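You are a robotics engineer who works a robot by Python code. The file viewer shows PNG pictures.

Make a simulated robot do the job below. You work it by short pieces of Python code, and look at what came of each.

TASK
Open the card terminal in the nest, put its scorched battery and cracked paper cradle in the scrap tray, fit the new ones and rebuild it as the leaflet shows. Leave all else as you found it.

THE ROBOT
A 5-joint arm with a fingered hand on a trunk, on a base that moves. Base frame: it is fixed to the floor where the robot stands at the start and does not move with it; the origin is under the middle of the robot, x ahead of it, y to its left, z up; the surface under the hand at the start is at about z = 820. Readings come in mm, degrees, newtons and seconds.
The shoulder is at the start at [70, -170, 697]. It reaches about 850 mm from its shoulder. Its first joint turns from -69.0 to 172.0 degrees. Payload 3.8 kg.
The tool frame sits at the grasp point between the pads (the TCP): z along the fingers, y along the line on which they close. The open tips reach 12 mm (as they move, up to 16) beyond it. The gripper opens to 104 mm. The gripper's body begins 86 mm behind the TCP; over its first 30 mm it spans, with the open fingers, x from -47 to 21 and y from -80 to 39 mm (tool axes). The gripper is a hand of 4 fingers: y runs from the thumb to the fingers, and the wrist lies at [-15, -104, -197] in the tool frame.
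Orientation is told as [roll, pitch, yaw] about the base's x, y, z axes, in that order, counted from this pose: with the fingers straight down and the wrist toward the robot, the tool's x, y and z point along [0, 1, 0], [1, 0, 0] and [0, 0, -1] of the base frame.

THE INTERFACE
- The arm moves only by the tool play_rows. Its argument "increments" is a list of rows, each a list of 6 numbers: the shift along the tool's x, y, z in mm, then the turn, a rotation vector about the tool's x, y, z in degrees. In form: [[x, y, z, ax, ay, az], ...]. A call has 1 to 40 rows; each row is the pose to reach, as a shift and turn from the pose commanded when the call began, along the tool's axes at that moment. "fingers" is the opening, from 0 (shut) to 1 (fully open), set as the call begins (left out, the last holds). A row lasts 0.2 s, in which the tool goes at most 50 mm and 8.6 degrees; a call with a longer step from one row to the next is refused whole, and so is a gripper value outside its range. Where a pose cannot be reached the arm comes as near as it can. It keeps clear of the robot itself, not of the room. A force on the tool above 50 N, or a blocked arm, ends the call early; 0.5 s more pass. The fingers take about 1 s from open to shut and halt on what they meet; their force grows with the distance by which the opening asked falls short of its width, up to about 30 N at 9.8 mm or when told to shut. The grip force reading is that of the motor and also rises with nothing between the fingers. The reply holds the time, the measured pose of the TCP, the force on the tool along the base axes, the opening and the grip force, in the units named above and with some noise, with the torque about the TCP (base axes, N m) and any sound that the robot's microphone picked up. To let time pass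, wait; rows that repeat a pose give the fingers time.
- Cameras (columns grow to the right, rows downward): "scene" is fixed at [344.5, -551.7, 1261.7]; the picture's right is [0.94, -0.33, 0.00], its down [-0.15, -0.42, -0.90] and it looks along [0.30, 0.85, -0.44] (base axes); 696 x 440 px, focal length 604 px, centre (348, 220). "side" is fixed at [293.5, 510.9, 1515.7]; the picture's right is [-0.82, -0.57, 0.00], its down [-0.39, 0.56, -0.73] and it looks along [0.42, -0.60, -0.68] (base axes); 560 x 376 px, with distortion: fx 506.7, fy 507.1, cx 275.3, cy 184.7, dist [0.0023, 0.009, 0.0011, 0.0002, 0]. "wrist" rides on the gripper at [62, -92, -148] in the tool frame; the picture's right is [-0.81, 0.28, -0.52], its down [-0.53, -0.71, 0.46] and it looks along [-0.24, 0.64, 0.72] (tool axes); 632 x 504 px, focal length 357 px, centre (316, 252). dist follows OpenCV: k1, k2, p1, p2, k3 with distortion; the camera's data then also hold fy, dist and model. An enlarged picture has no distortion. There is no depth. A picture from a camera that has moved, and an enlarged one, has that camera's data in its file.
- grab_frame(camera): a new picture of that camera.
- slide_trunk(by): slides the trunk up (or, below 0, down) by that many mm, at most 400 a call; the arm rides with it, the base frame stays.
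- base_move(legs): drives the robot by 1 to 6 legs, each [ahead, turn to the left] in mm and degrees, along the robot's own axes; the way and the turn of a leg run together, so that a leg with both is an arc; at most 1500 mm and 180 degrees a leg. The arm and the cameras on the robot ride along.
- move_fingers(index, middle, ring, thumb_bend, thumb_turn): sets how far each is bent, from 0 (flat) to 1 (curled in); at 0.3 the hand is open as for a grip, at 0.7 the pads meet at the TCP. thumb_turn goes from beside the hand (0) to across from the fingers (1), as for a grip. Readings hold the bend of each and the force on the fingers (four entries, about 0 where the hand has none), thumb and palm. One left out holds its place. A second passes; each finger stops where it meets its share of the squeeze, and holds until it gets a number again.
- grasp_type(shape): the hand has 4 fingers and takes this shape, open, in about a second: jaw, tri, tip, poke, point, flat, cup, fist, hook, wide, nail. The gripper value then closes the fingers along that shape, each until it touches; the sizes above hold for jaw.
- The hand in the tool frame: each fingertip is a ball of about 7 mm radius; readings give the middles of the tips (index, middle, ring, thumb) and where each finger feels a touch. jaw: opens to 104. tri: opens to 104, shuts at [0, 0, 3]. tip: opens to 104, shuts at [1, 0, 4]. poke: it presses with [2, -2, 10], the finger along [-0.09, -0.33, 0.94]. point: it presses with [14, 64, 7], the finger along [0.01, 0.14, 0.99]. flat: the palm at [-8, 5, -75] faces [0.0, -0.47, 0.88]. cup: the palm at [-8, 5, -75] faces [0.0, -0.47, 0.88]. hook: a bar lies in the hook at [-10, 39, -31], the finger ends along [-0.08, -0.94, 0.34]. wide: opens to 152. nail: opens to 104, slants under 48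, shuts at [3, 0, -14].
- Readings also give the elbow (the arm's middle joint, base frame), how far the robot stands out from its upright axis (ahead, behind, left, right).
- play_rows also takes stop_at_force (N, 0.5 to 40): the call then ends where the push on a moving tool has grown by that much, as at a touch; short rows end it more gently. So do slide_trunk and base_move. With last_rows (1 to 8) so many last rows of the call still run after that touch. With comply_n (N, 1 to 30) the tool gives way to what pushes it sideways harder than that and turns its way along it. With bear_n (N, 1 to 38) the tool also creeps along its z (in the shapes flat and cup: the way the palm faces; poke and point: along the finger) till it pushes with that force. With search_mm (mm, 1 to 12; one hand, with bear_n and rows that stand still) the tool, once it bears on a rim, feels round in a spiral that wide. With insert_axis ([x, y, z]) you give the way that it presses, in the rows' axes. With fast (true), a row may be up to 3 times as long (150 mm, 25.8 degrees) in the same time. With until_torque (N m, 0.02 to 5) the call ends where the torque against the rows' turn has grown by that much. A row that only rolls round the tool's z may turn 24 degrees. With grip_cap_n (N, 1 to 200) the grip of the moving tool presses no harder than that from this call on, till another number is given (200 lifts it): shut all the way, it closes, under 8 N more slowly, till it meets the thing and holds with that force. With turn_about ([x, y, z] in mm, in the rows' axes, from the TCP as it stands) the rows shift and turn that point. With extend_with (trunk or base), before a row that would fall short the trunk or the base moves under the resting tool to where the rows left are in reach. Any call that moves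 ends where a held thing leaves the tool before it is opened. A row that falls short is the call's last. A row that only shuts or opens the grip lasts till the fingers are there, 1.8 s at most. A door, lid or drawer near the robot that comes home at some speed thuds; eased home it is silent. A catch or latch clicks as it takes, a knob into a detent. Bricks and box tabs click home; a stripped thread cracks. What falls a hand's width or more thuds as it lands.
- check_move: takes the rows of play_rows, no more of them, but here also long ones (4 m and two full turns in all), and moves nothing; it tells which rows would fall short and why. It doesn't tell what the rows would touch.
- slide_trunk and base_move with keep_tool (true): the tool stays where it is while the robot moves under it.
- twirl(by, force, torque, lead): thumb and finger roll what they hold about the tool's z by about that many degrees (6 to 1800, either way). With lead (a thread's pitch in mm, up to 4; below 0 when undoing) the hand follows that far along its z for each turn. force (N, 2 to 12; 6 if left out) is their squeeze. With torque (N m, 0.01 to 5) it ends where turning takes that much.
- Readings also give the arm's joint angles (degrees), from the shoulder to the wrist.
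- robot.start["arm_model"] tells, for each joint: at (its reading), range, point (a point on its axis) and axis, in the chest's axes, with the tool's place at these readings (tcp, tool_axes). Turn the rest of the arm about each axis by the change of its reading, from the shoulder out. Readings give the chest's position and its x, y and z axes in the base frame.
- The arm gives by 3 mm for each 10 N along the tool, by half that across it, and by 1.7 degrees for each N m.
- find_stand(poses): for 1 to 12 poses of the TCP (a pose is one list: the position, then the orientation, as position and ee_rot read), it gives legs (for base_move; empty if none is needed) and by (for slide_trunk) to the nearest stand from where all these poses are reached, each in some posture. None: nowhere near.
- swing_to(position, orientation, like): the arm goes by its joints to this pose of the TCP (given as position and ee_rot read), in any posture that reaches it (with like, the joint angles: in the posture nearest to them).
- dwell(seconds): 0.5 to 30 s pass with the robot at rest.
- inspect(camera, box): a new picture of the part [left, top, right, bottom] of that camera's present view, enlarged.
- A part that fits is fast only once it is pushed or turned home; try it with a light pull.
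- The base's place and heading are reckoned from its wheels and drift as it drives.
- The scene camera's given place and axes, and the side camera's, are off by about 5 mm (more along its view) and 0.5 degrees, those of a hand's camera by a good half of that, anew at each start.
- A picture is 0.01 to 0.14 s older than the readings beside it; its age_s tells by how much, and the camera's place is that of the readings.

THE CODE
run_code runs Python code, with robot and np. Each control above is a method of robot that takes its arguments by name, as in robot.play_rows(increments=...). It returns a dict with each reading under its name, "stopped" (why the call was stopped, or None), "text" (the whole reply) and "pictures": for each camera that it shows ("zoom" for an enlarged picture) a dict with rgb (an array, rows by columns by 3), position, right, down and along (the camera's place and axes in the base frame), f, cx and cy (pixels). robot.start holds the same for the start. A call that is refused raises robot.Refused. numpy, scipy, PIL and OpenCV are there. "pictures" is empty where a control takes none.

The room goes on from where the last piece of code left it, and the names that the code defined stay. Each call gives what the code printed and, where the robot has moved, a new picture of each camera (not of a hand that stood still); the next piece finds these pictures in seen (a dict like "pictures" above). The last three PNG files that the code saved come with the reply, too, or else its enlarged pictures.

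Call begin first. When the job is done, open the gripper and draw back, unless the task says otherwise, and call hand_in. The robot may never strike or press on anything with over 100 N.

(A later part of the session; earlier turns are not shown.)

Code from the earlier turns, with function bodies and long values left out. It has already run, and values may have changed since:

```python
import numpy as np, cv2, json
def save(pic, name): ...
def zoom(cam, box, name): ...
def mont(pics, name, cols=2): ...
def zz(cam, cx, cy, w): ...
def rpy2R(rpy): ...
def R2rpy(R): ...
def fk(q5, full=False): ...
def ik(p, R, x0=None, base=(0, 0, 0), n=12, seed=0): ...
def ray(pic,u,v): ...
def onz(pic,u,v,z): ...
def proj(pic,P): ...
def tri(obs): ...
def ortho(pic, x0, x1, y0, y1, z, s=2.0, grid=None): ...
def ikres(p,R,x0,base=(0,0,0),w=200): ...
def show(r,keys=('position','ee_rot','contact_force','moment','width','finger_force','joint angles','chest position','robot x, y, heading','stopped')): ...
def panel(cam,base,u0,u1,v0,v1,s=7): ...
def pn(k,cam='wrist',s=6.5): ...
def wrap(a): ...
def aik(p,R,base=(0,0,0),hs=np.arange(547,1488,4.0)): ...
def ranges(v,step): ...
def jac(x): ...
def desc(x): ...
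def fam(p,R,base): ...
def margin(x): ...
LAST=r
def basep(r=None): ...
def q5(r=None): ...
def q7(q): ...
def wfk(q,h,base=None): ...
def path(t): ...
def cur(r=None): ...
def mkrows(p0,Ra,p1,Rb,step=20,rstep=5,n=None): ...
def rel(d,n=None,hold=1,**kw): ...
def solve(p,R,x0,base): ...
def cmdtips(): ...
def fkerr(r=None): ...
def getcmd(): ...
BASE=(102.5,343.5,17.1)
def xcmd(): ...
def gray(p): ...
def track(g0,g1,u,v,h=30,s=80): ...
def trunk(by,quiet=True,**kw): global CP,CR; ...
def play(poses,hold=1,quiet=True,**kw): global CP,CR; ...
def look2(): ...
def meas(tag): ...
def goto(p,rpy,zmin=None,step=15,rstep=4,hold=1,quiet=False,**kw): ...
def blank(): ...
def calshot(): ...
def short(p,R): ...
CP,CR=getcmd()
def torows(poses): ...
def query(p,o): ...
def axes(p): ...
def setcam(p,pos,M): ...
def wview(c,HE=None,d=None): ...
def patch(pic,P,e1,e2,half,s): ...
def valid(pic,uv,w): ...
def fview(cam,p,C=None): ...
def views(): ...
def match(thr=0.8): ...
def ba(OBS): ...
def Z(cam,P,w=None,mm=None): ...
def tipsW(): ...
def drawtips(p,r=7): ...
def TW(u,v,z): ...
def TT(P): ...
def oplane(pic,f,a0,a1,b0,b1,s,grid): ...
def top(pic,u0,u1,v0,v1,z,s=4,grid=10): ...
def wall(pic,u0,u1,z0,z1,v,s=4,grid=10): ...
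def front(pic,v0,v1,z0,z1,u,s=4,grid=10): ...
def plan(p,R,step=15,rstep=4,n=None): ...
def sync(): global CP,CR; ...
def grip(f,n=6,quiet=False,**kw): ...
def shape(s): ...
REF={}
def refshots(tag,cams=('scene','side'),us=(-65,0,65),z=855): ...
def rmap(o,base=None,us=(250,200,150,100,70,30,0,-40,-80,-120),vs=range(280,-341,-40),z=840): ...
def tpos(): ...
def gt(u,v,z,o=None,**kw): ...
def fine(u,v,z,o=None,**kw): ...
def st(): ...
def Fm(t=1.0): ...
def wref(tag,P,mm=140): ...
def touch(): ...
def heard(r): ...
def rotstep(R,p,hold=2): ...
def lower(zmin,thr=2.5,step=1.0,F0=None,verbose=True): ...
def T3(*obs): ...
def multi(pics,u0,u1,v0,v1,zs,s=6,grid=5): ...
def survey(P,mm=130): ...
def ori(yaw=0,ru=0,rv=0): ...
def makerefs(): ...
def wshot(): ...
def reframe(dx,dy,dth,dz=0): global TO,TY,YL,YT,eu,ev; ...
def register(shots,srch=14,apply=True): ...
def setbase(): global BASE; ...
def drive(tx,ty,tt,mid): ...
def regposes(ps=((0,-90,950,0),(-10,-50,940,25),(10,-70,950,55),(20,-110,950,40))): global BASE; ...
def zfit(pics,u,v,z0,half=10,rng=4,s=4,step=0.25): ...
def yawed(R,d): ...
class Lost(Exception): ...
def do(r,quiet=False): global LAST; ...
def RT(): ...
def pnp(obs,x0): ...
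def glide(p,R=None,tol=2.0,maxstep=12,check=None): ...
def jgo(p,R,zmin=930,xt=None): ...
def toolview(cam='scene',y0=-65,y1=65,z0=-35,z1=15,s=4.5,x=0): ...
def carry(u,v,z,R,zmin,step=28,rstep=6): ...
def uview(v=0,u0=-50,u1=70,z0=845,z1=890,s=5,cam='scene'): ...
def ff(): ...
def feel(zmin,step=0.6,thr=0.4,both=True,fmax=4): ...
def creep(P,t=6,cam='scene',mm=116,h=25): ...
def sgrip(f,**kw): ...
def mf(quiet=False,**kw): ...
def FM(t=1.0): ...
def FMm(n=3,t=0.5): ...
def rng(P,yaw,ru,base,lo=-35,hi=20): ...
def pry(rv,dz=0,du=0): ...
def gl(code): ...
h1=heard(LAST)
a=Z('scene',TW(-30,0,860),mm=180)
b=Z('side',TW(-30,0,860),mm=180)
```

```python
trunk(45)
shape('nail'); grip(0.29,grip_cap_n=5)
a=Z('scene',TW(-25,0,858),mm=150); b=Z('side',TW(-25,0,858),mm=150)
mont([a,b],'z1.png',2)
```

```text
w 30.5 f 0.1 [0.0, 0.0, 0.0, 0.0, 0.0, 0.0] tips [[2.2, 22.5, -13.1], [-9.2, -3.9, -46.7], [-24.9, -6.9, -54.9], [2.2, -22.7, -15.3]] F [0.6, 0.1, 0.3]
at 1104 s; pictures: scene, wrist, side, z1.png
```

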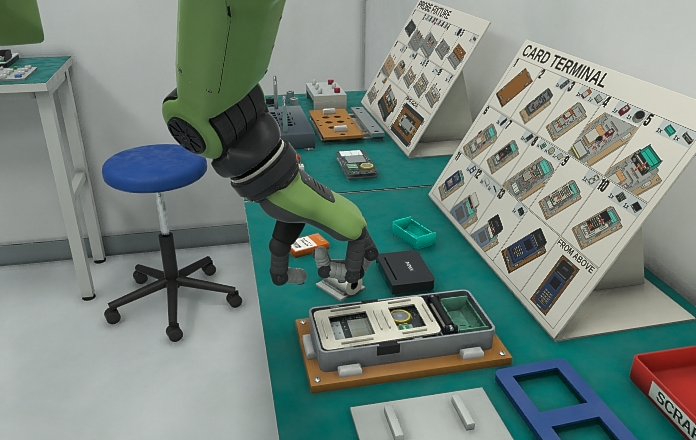

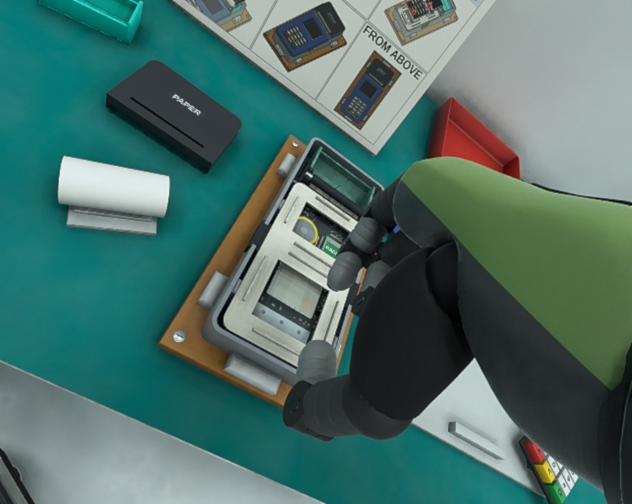

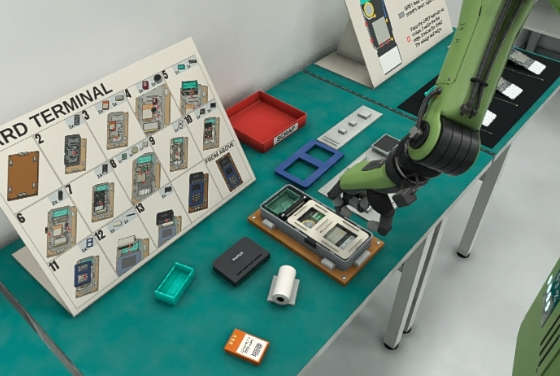

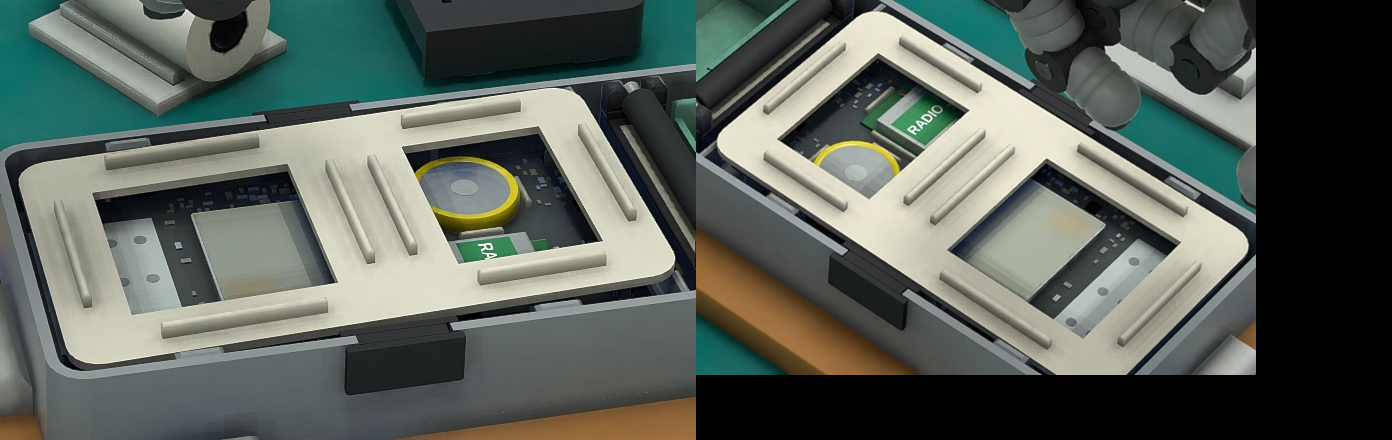

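```python
pts=[]
for pa,pb in [((402,147),(168,199)),((460,264),(274,109)),((286,162),(251,250)),((338,283),(350,159))]:
    q_=T3((a,*pa),(b,*pb)); print(q_); pts.append(q_[0])
cen=np.mean(pts,0); print(cen)
gt(cen[0],cen[1]-2,875,ori(0,0,-1.5),zmin=870)
fine(cen[0],cen[1]-2,855,ori(0,0,-1.5),zmin=850)
trunk(845.9+(cen[2]-857.2)-CP[2]); print(ff()); st()
sgrip(0,grip_cap_n=5)
print(FMm(2),ff(),touch())
for i in range(3):
    trunk(1.5); print(round(CP[2],1),FMm(2),ff(),LAST['width'])
a=Z('scene',TW(-10,0,857),mm=220); b=Z('side',TW(-10,0,857),mm=220)
mont([a,b],'z1.png',2)
```

```text
(array([ -6. ,  23.7, 858.6]), array([0.4, 0.4]))
(array([ -6.4, -21.4, 859.1]), array([0.1, 0.1]))
(array([-33.1,  23.2, 858.5]), array([0., 0.]))
(array([-32.7, -21. , 858. ]), array([0., 0.]))
[-19.55   1.12 858.55]
T cmd [-19.55  -0.83 855.06] [ 0.01 -1.48 -6.27] read [-19.59  -0.62 854.9 ] [-0.1, -1.5, -6.5] F [-0.3, 0.2, 0.3] w 30.5 
[0. 0. 0. 0.]
T cmd [-19.55  -0.83 847.25] [ 0.01 -1.48 -6.27] read [-20.08  -0.68 848.2 ] [-0.3, -1.3, -6.4] F [-0.2, 0.3, -0.9] w 30.5 
w 19.3 f 4.7 [6.1, 0.0, 0.1, 0.0, 6.5, 0.0] tips [[3.7, 16.7, -13.0], [-9.3, -3.5, -55.8], [-23.9, -6.3, -62.7], [1.8, -19.3, -16.1]] F [-0.1, -1.0, -0.5]
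(array([-0.58, -0.12,  0.15]), array([0.01, 0.02, 0.01])) [6.1 0.1 0.  6.6]  [[-2.3, 12.2, -6.5], -, -, [-0.4, -14.0, -7.2]]
848.7 (array([-0.44, -0.14, -0.06]), array([-0.03, -0.01,  0.01])) [6.2 0.1 0.1 6.4] 19.1
850.2 (array([ 0.08, -0.06, -0.13]), array([0.01, 0.01, 0.01])) [6.6 0.  0.  6.6] 19.3
851.7 (array([-0.15, -0.38, -0.23]), array([ 0.01, -0.01,  0.01])) [6.5 0.  0.  6.5] 19.3
at 1119 s; pictures: scene, wrist, side, z1.png
```

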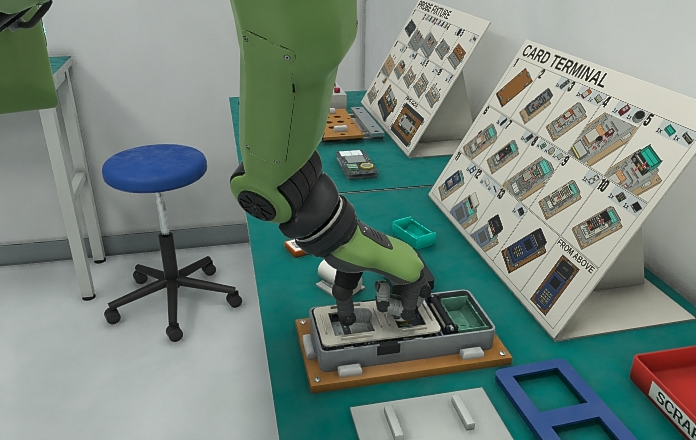

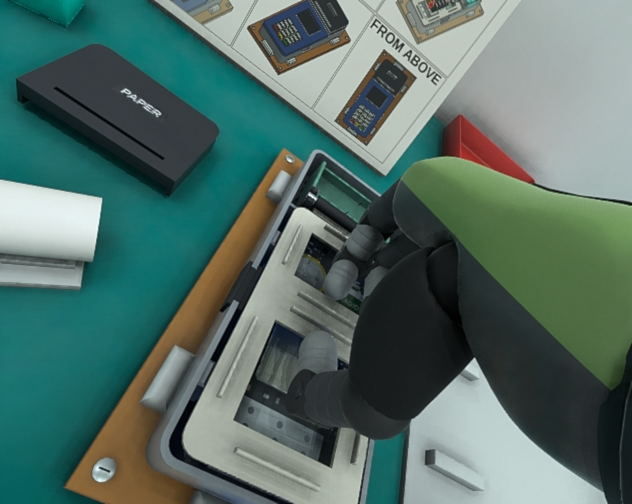

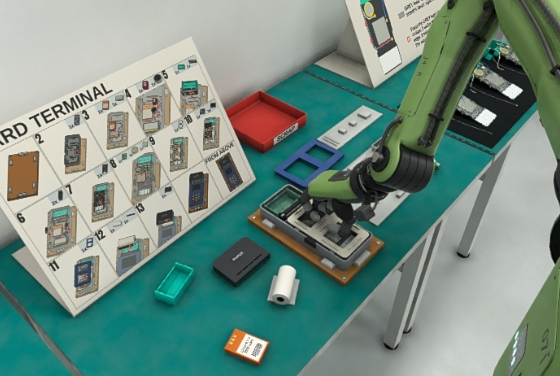

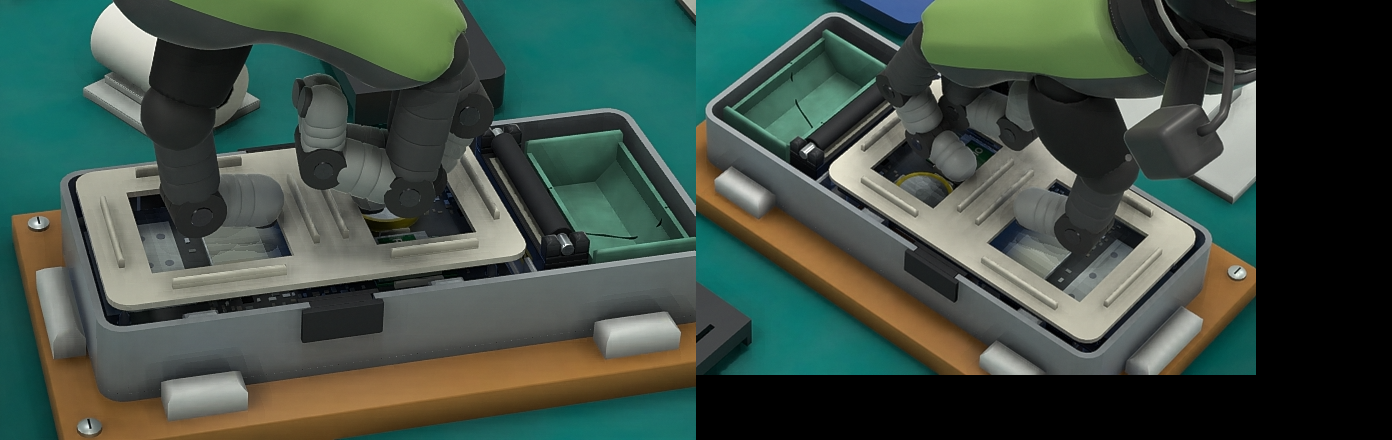

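```python
trunk(22); print(ff(),LAST['width'])
FRG=dict(R=ori(0,0,-1.5),dz=858.55-847.25)
a=Z('side',TW(-5,-190,834),mm=280)
s_=robot.grab_frame(camera='scene')['pictures']['scene']
t1=top(a,-100,100,-320,-80,833.8,s=3); t2=top(s_,-100,100,-320,-80,833.8,s=3)
mont([t1,t2],'z1.png',2)
print(fam(TW(1,-211,824.5),ori(0),BASE),fam(TW(1,-211,875),ori(0),BASE))
```

```text
[6.6 0.  0.  6.5] 19.3
[ -53.97   89.14   90.8   -10.49  102.22 1278.49] [ -53.97   89.14   90.8   -10.49  102.22 1328.99]
at 1120 s; pictures: scene, wrist, side, z1.png
```

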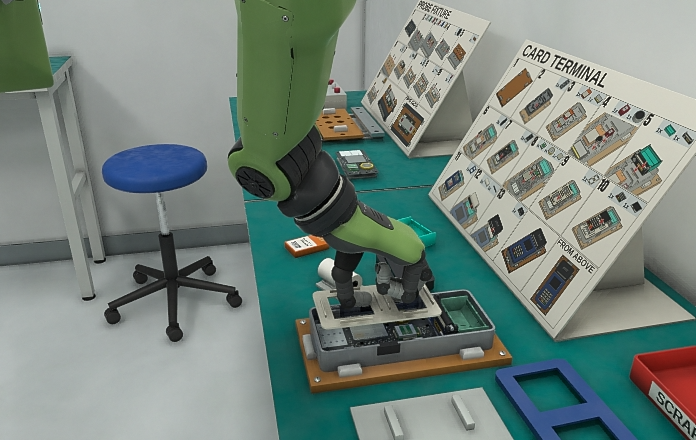

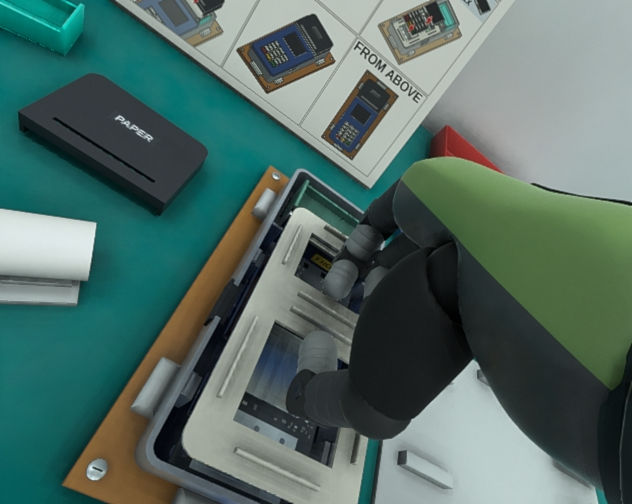

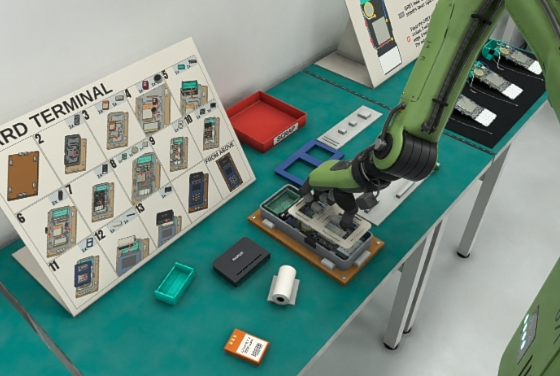

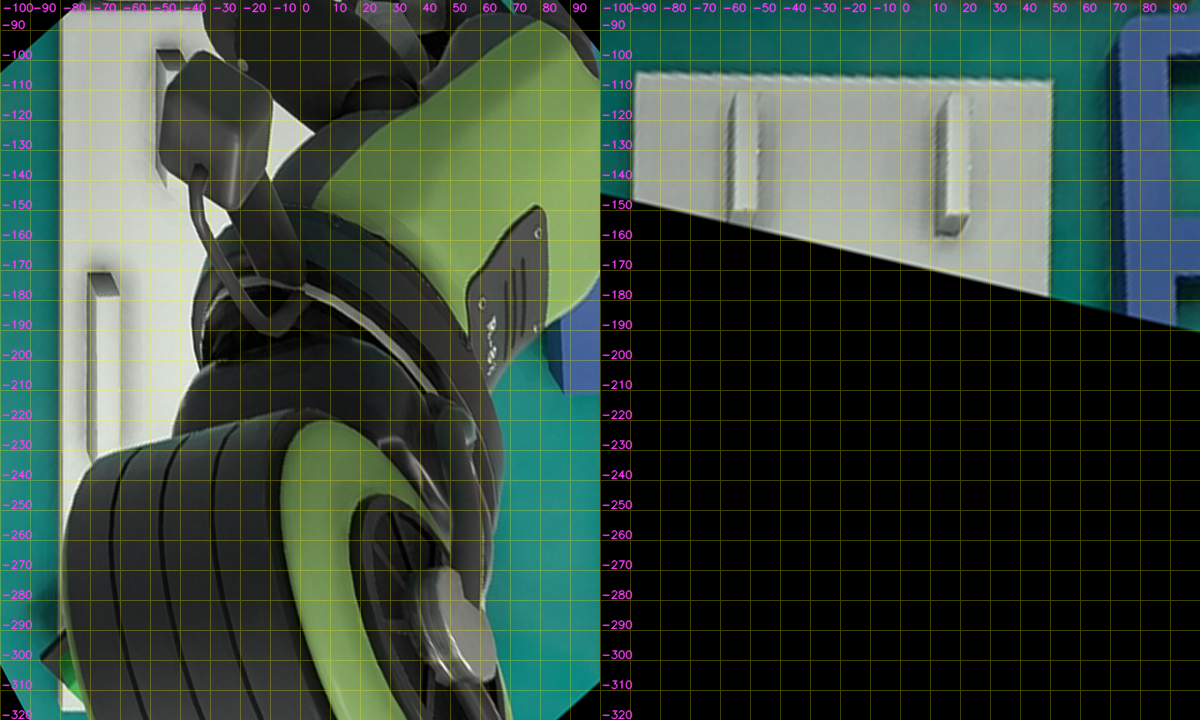

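```python
carry(0.9,-211,868,ori(0),862)
print(ff(),LAST['width'])
fine(0.9,-211,840,ori(0),zmin=838)
a=Z('side',TW(-5,-209,838),mm=200)
w=robot.grab_frame(camera='wrist')['pictures']['wrist']
mont([a],'z1.png',1)
```

```text
carried in 5.8 s  [[-1.9, 12.7, -6.8], -, -, [-1.5, -14.5, -7.2]] 19.3
[6.3 0.  0.1 6.4] 19.3
T cmd [   0.85 -210.95  840.29] [-0.03 -0.05 -6.29] read [   1.41 -210.99  840.5 ] [-0.3, 0.0, -6.3] F [0.0, -0.2, 0.5] w 19.3
at 1128 s; pictures: scene, wrist, side, z1.png
```

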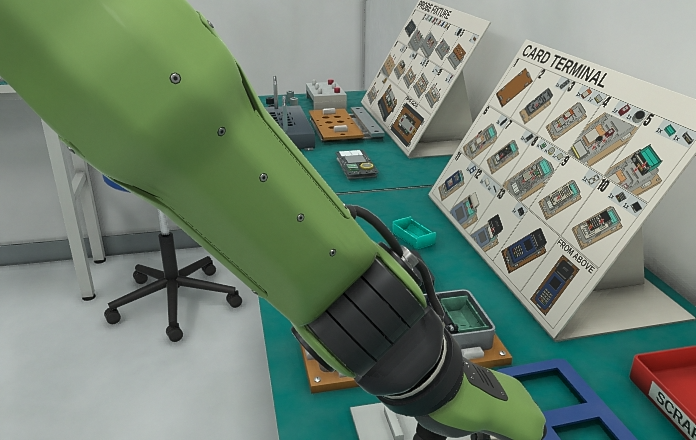

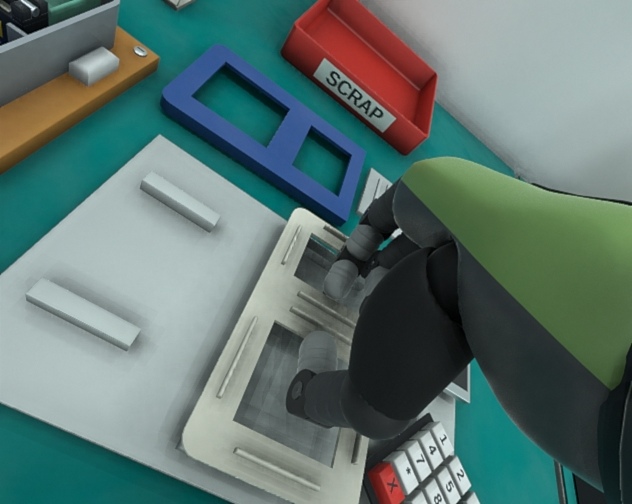

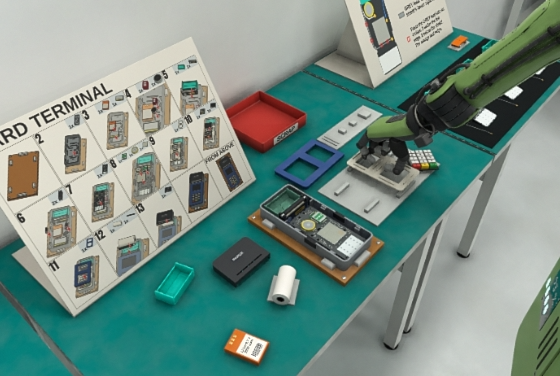

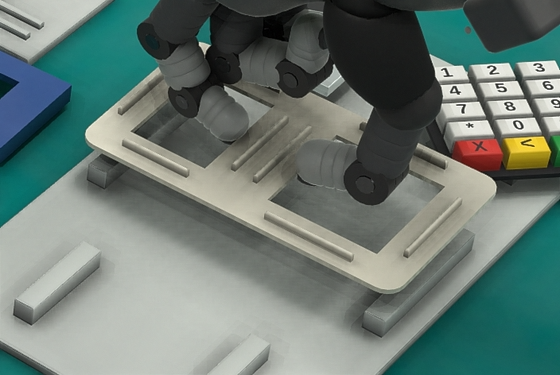

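```python
trunk(828-CP[2]); F0=FMm(3)[0]; print(F0)
for i in range(8):
    trunk(-0.7); Fq=FMm(2)[0]-F0
    print(round(CP[2],1),Fq,ff(),LAST['width'])
    if Fq[2]>0.9: break
a=Z('side',TW(-5,-209,836),mm=170)
t1=top(a,-100,100,-270,-150,835.8,s=4)
mont([a,t1],'z1.png',2)
```

```text
[ 0.01  0.04 -0.15]
827.3 [-0.02  0.01 -0.11] [7.2 0.  0.  6.8] 19.3
826.6 [-0.18 -0.15  0.07] [7.1 0.1 0.  6.8] 19.3
825.9 [ 0.07 -0.11  0.57] [7.4 0.1 0.1 7. ] 19.6
825.2 [-0.23 -0.02  0.65] [7.5 0.  0.1 7. ] 19.6
824.5 [-0.75 -1.06  5.32] [8.3 0.  0.1 8.2] 20.1
at 1138 s; pictures: scene, wrist, side, z1.png
```

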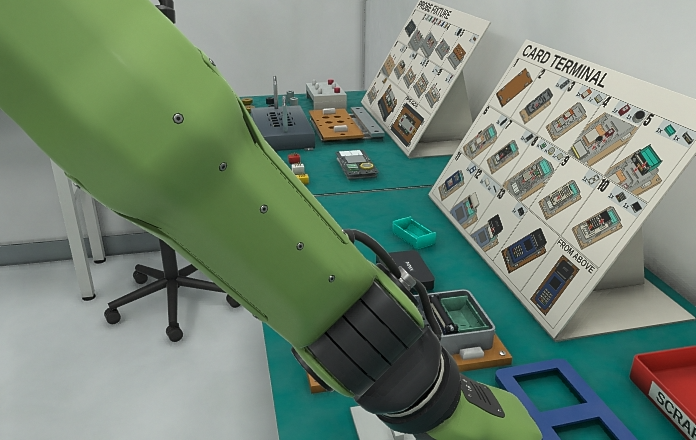

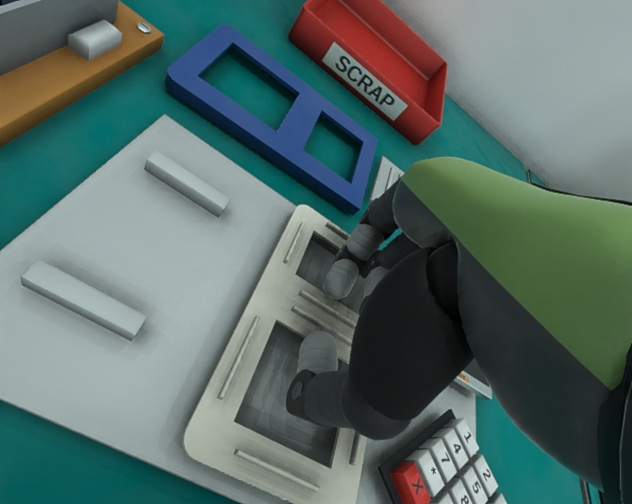

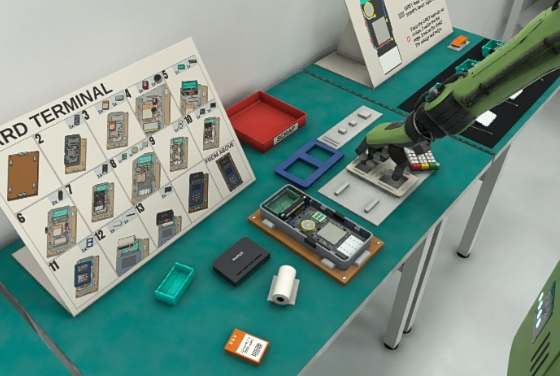

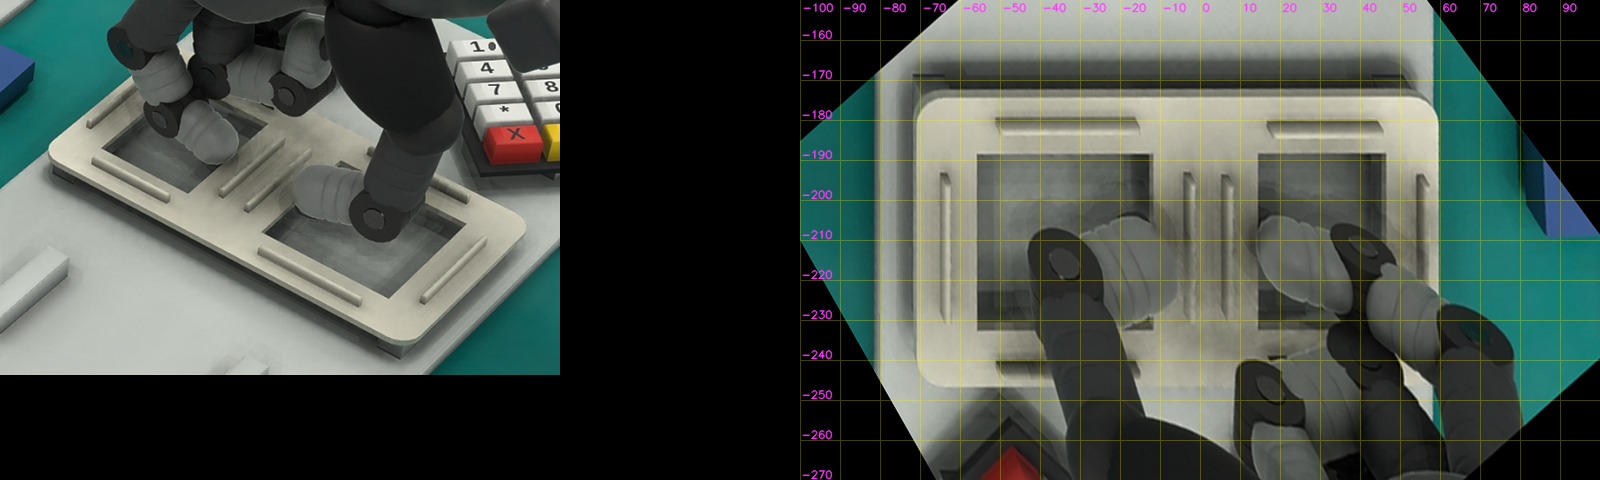

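```python
trunk(0.8)
FRPARK=(TT(CP).copy(),CR.copy()); print(FRPARK[0])
sgrip(0.29)
trunk(60)
a=Z('side',TW(-5,-209,836),mm=170); REF['frpark']=a
gt(-20,-110,935,ori(0),zmin=880)
a=Z('side',TW(-28,0,848),mm=150)
w=Z('wrist',TW(-28,0,848),mm=160)
t1=top(a,-105,65,-50,50,848.7,s=6)
mont([t1],'z1.png',1); mont([w],'z2.png',1)
```

```text
[   0.85 -210.95  825.3 ]
w 30.2 f 0.0 [0.1, 0.0, 0.1, 0.0, 0.0, 0.0] tips [[2.1, 22.1, -13.9], [-8.8, -4.0, -46.9], [-25.0, -7.5, -55.1], [1.8, -23.1, -15.4]] F [1.0, -0.4, -0.5]
at 1145 s; pictures: scene, wrist, side, z1.png, z2.png
```

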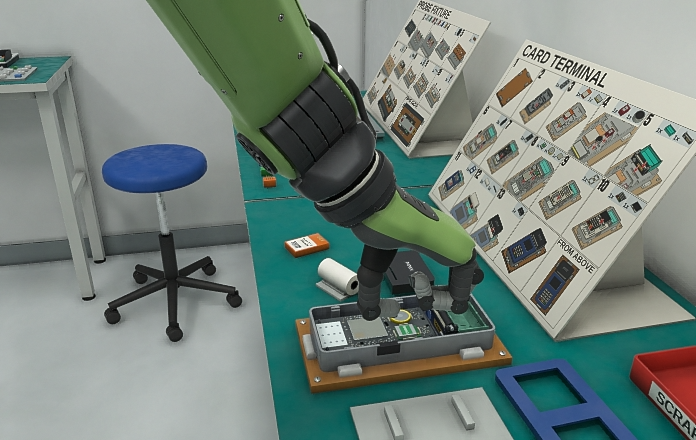

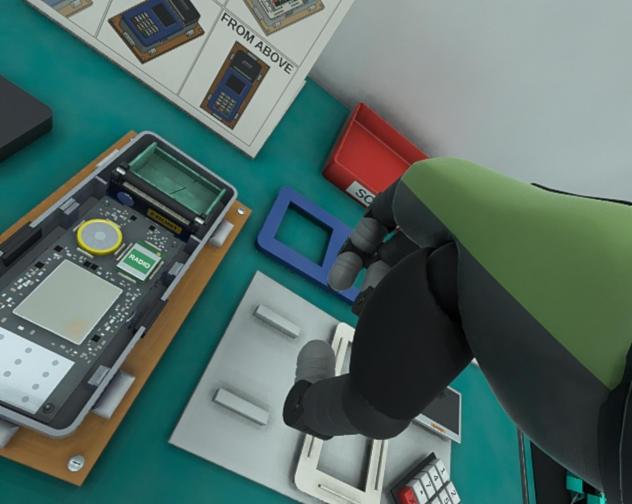

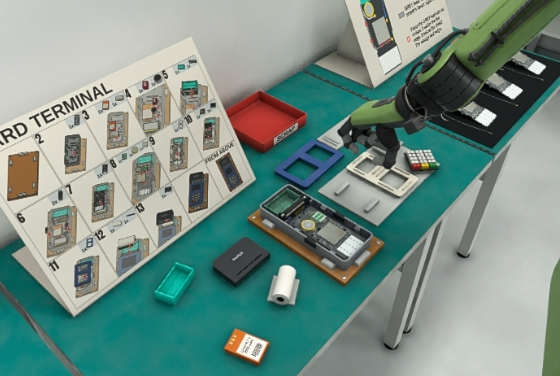

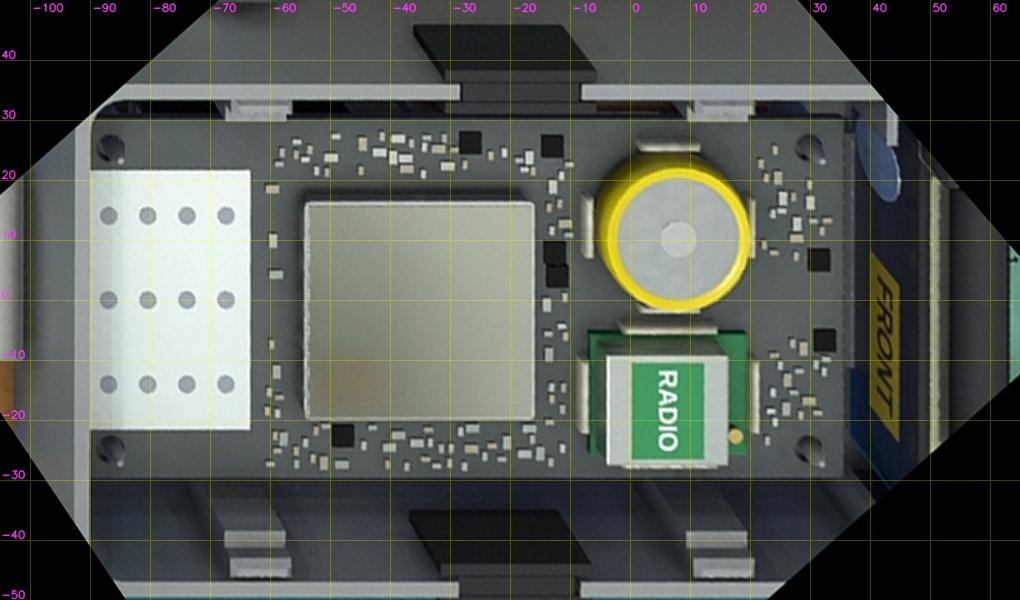

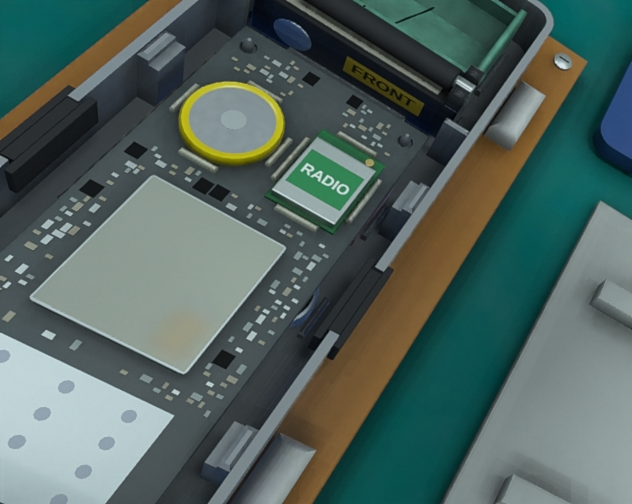

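```python
REF['board']={'side':a,'w':w}
def zoom(cam,box): return robot.inspect(camera=cam,box=box)['pictures']['zoom']
z1=zoom('side',[20,170,140,260]); z2=zoom('side',[100,130,230,215]); z3=zoom('side',[45,90,165,175]); z4=zoom('side',[120,55,230,135])
mont([z1,z2,z3,z4],'z1.png',2)
z5=zoom('scene',[455,125,575,215]); z6=zoom('scene',[560,100,690,195])
mont([z5,z6],'z2.png',2)
```

```text
at 1145 s; pictures: z1.png, z2.png
```

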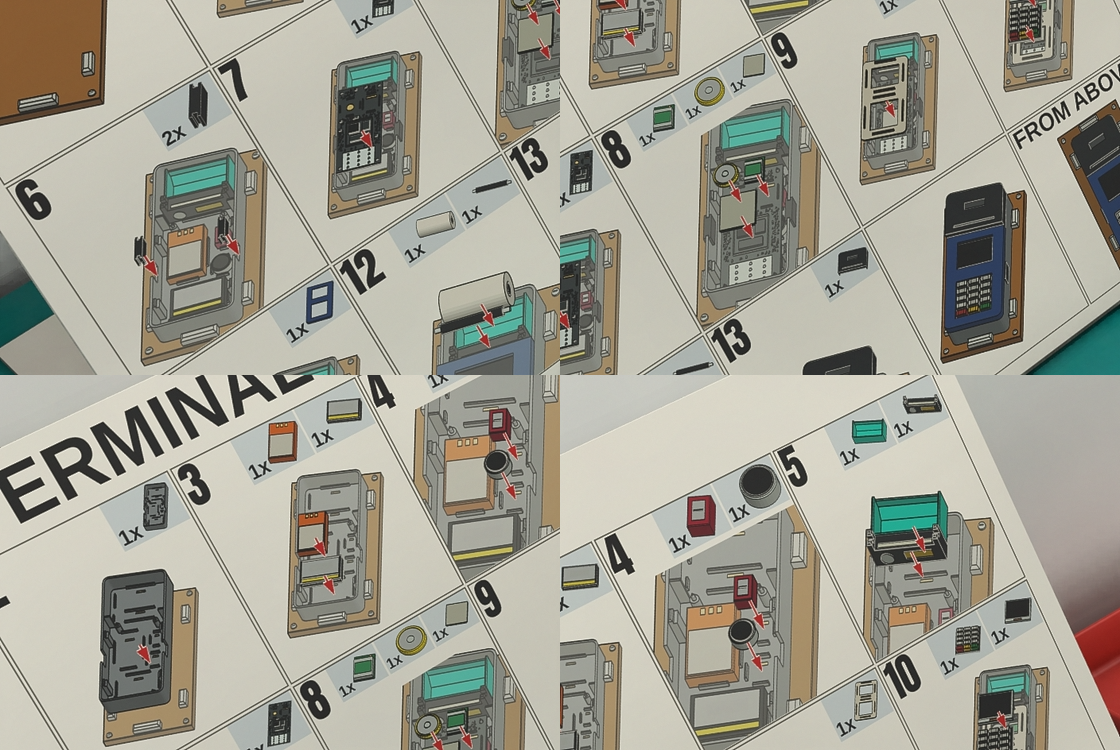

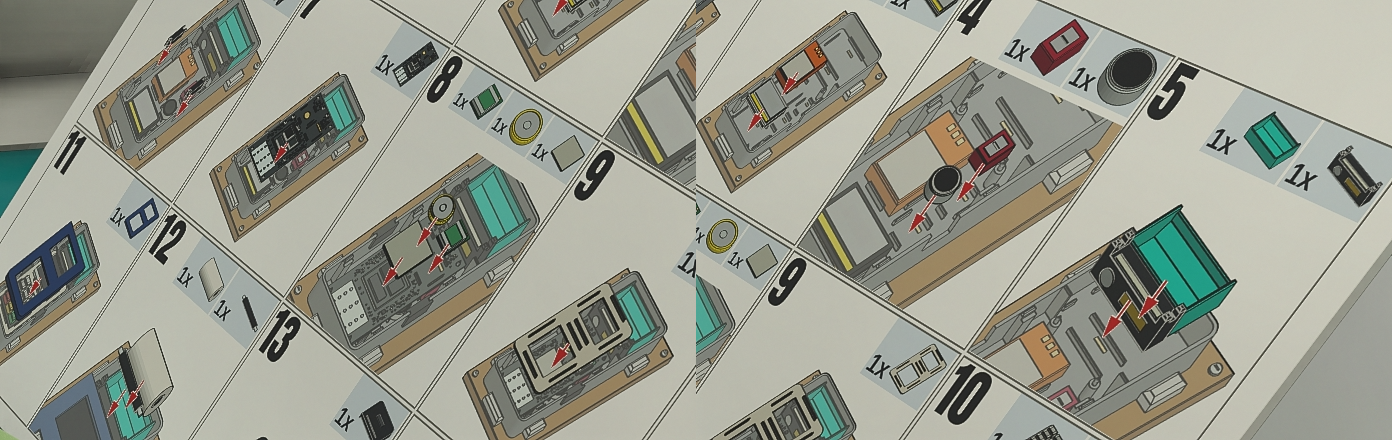

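```python
sc=Z('scene',TW(-45,0,850),mm=120)
t1=top(a,-100,0,-40,40,851.8,s=6); t2=top(w,-100,0,-40,40,851.8,s=6); t3=top(sc,-100,0,-40,40,851.8,s=6)
mont([t1,t2,t3,sc],'z1.png',2)
```

```text
at 1145 s; pictures: z1.png
```

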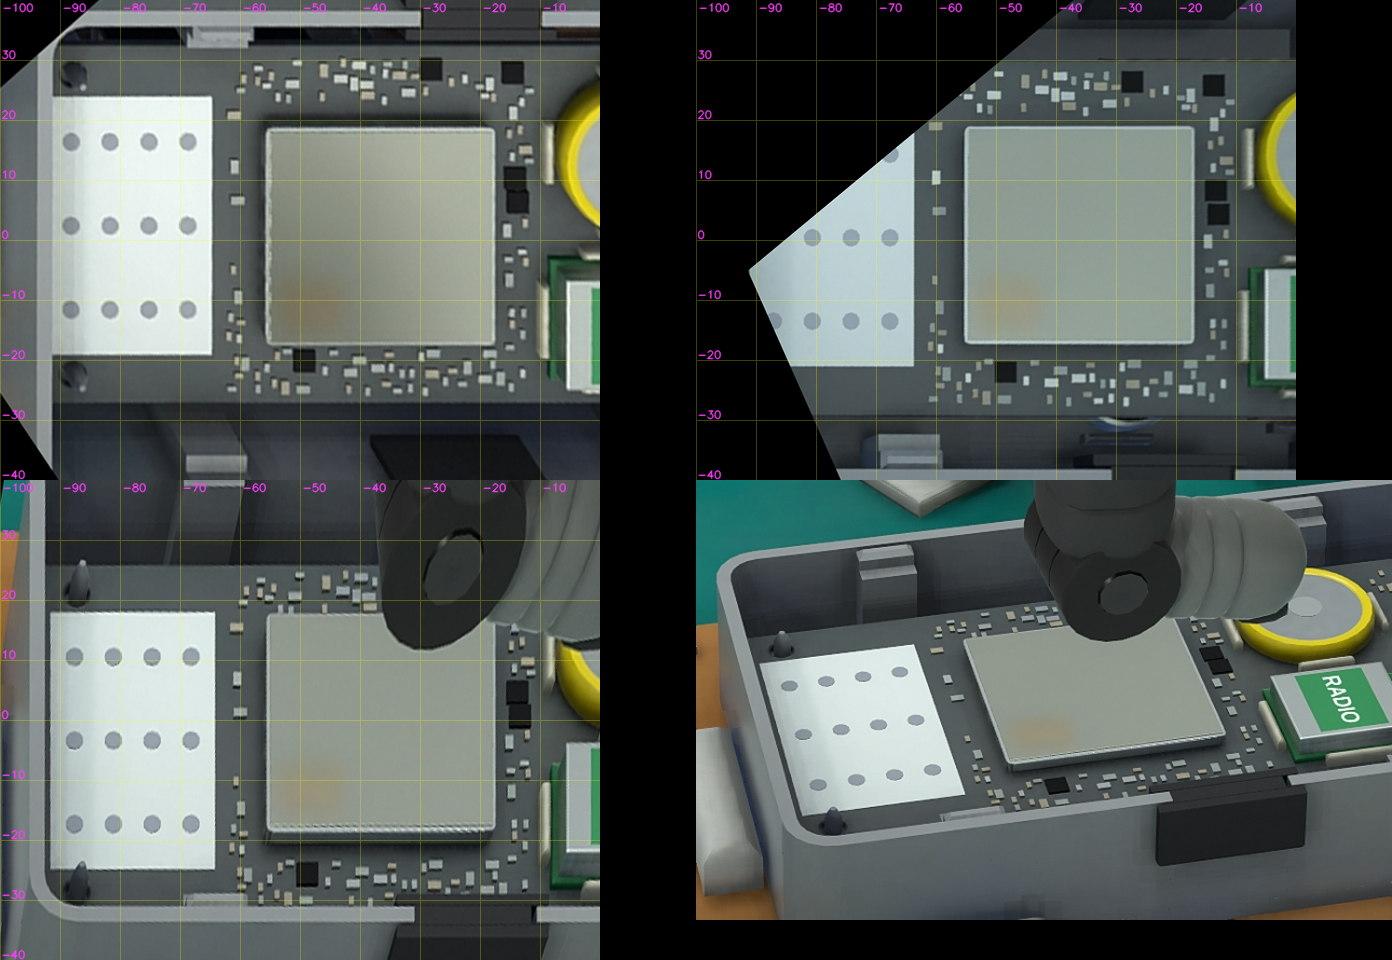

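```python
grip(0.36,grip_cap_n=5)
gt(-36.2,-2.5,875,ori(0,0,-1),zmin=870)
fine(-36.2,-2.5,856,ori(0,0,-1),zmin=852)
for z_ in (851,848,846,844.5,843.5,842.7,842,841.3,840.6,840,839.4):
    trunk(z_-CP[2]); f=ff(); print(round(CP[2],1),f,touch())
    if max(f)>0.5: break
a=Z('scene',TW(-38,0,853),mm=140); b=Z('side',TW(-38,0,853),mm=140)
mont([a,b],'z1.png',2); print(FMm(2))
```

```text
w 37.5 f 0.0 [0.0, 0.0, 0.0, 0.0, 0.1, 0.1] tips [[1.4, 25.7, -13.8], [-8.8, -4.0, -46.9], [-25.0, -7.5, -55.1], [1.5, -25.8, -14.9]] F [0.6, -0.1, -0.7]
T cmd [-36.04  -2.5  855.86] [-0.   -1.01 -6.27] read [-36.81  -2.31 856.6 ] [0.0, -0.9, -6.3] F [-0.2, 0.3, 0.5] w 37.5 
851.0 [0.1 0.  0.1 0. ] -
848.0 [0.  0.  0.1 0.1] -
846.0 [0.  0.1 0.1 0. ] -
844.5 [0.  0.  0.1 0. ] -
843.5 [0.  0.1 0.  0. ] -
842.7 [0.1 0.  0.  0.1] -
842.0 [0.4 0.1 0.  0. ] -
841.3 [2.2 0.  0.  0. ]  [[-0.9, 28.9, -8.8], -, -, -]
(array([0.19, 0.66, 2.38]), array([-0.02, -0.07,  0.02]))
at 1159 s; pictures: scene, wrist, side, z1.png
```

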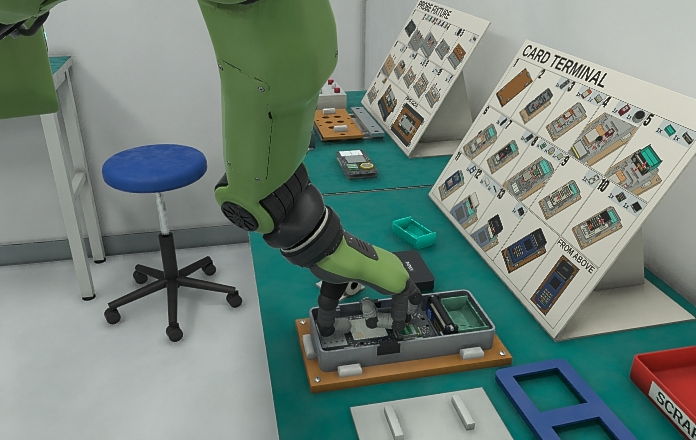

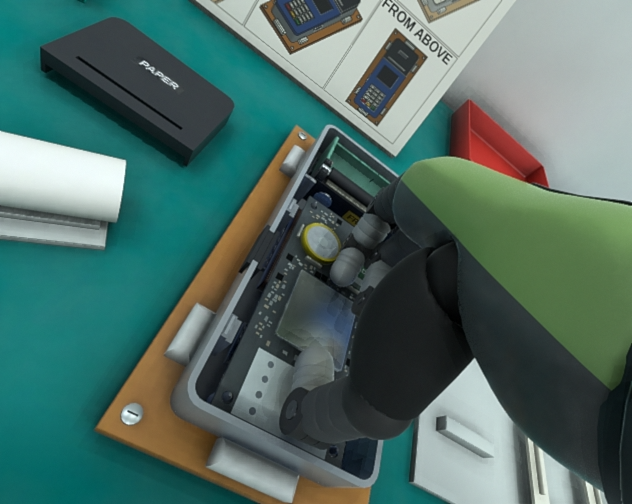

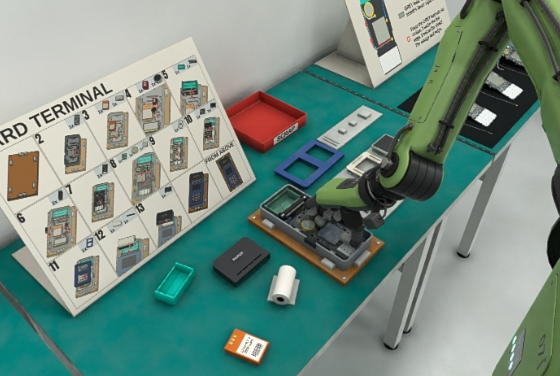

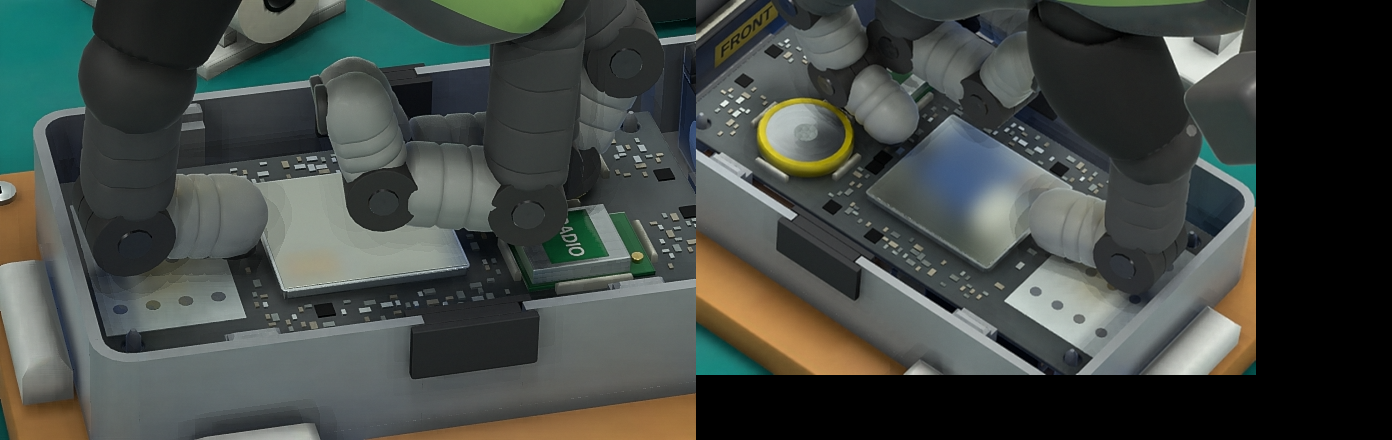

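```python
rotstep(ori(0,0,-1),TW(-36.5,-1.6,841.4))
sgrip(0,grip_cap_n=6)
print(FMm(2),ff(),touch(),LAST['width'])
for i in range(4):
    trunk(1.0); print(round(CP[2],1),FMm(2),ff(),LAST['width'],touch())
a=Z('scene',TW(-30,0,853),mm=170); b=Z('side',TW(-30,0,853),mm=170)
mont([a,b],'z1.png',2)
```

```text
w 27.1 f 5.4 [5.6, 0.1, 0.0, 0.0, 3.1, 0.0] tips [[2.4, 20.6, -14.0], [-8.9, -1.7, -57.9], [-25.5, -5.5, -65.5], [2.1, -19.2, -16.0]] F [3.9, -0.7, 3.5]
(array([ 4.26, -0.42,  3.47]), array([-0.01,  0.07,  0.01])) [5.6 0.  0.  2.9]  [[-2.6, 16.4, -7.9], -, -, [-0.7, -20.2, -9.6]] 26.7
   >> heard: pop
842.4 (array([ 0.06, -0.22,  0.21]), array([ 0.  ,  0.  , -0.03])) [0.5 0.  0.  0. ] 6.2  [[7.1, 11.7, -6.8], -, -, -]
843.4 (array([-0.12,  0.12, -0.3 ]), array([ 0.01,  0.01, -0.03])) [0.  0.1 0.  0. ] 0.0 -
position [559.0, -28.9, 843.7] | ee_rot [0.2, -1.0, -6.4] | contact_force [-0.4, -0.5, 0.2] | moment [0.0, 0.01, 0.01] | width 0.0 | finger_force 6.0 | joint [-57.8, 115.5, 0.0, 132.6, 0.0, -53.5, 128.9] | chest [128.8, 237.9, 1218.6] | robot [127.6, 238.8, 10.0] | stopped the held thing left the tool; the commanded pose is now the measured one
Traceback (most recent call last):
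  File "code126", line 5, in <module>
    trunk(1.0); print(round(CP[2],1),FMm(2),ff(),LAST['width'],touch())
    ~~~~~^^^^^
  File "code21", line 23, in trunk
    r=do(robot.slide_trunk(by=float(by),**kw),quiet)
  File "code62", line 10, in do
    sync(); raise Lost(r['stopped'])
            ^^^^^^^^^^^^^^^^^^^^^^^^
Lost: the held thing left the tool; the commanded pose is now the measured one
at 1167 s; pictures: scene, wrist, side
```

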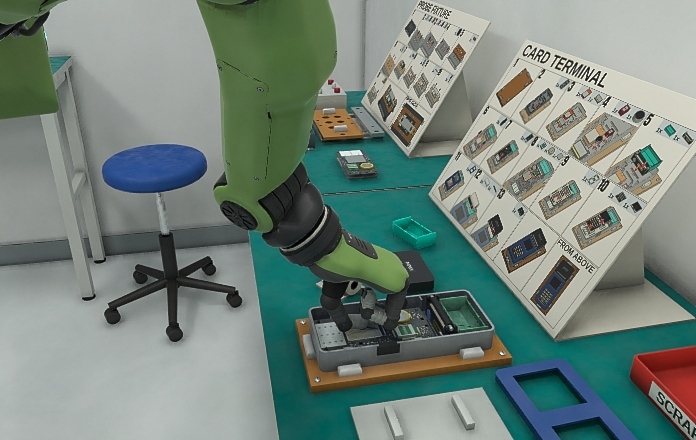

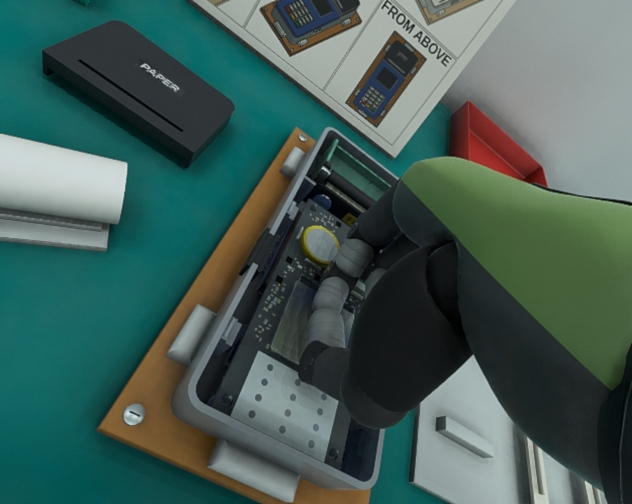

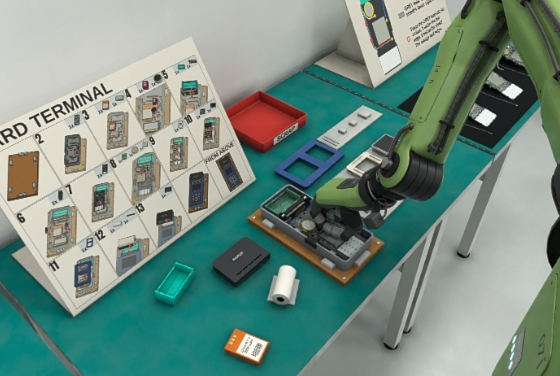

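```python
trunk(12)
sgrip(0.36)
trunk(45)
a=Z('scene',TW(-30,0,853),mm=130); b=Z('side',TW(-30,0,853),mm=130)
t1=top(a,-100,40,-40,40,851.8,s=5); t2=top(b,-100,40,-40,40,851.8,s=5)
mont([a,b,t1,t2],'z1.png',2)
```

```text
w 37.0 f 0.0 [0.0, 0.0, 0.1, 0.0, 0.0, 0.1] tips [[2.6, 26.2, -14.1], [-8.5, -3.6, -47.3], [-25.6, -7.0, -55.1], [2.8, -26.4, -14.6]] F [0.3, -0.2, 0.2]
at 1171 s; pictures: scene, wrist, side, z1.png
```

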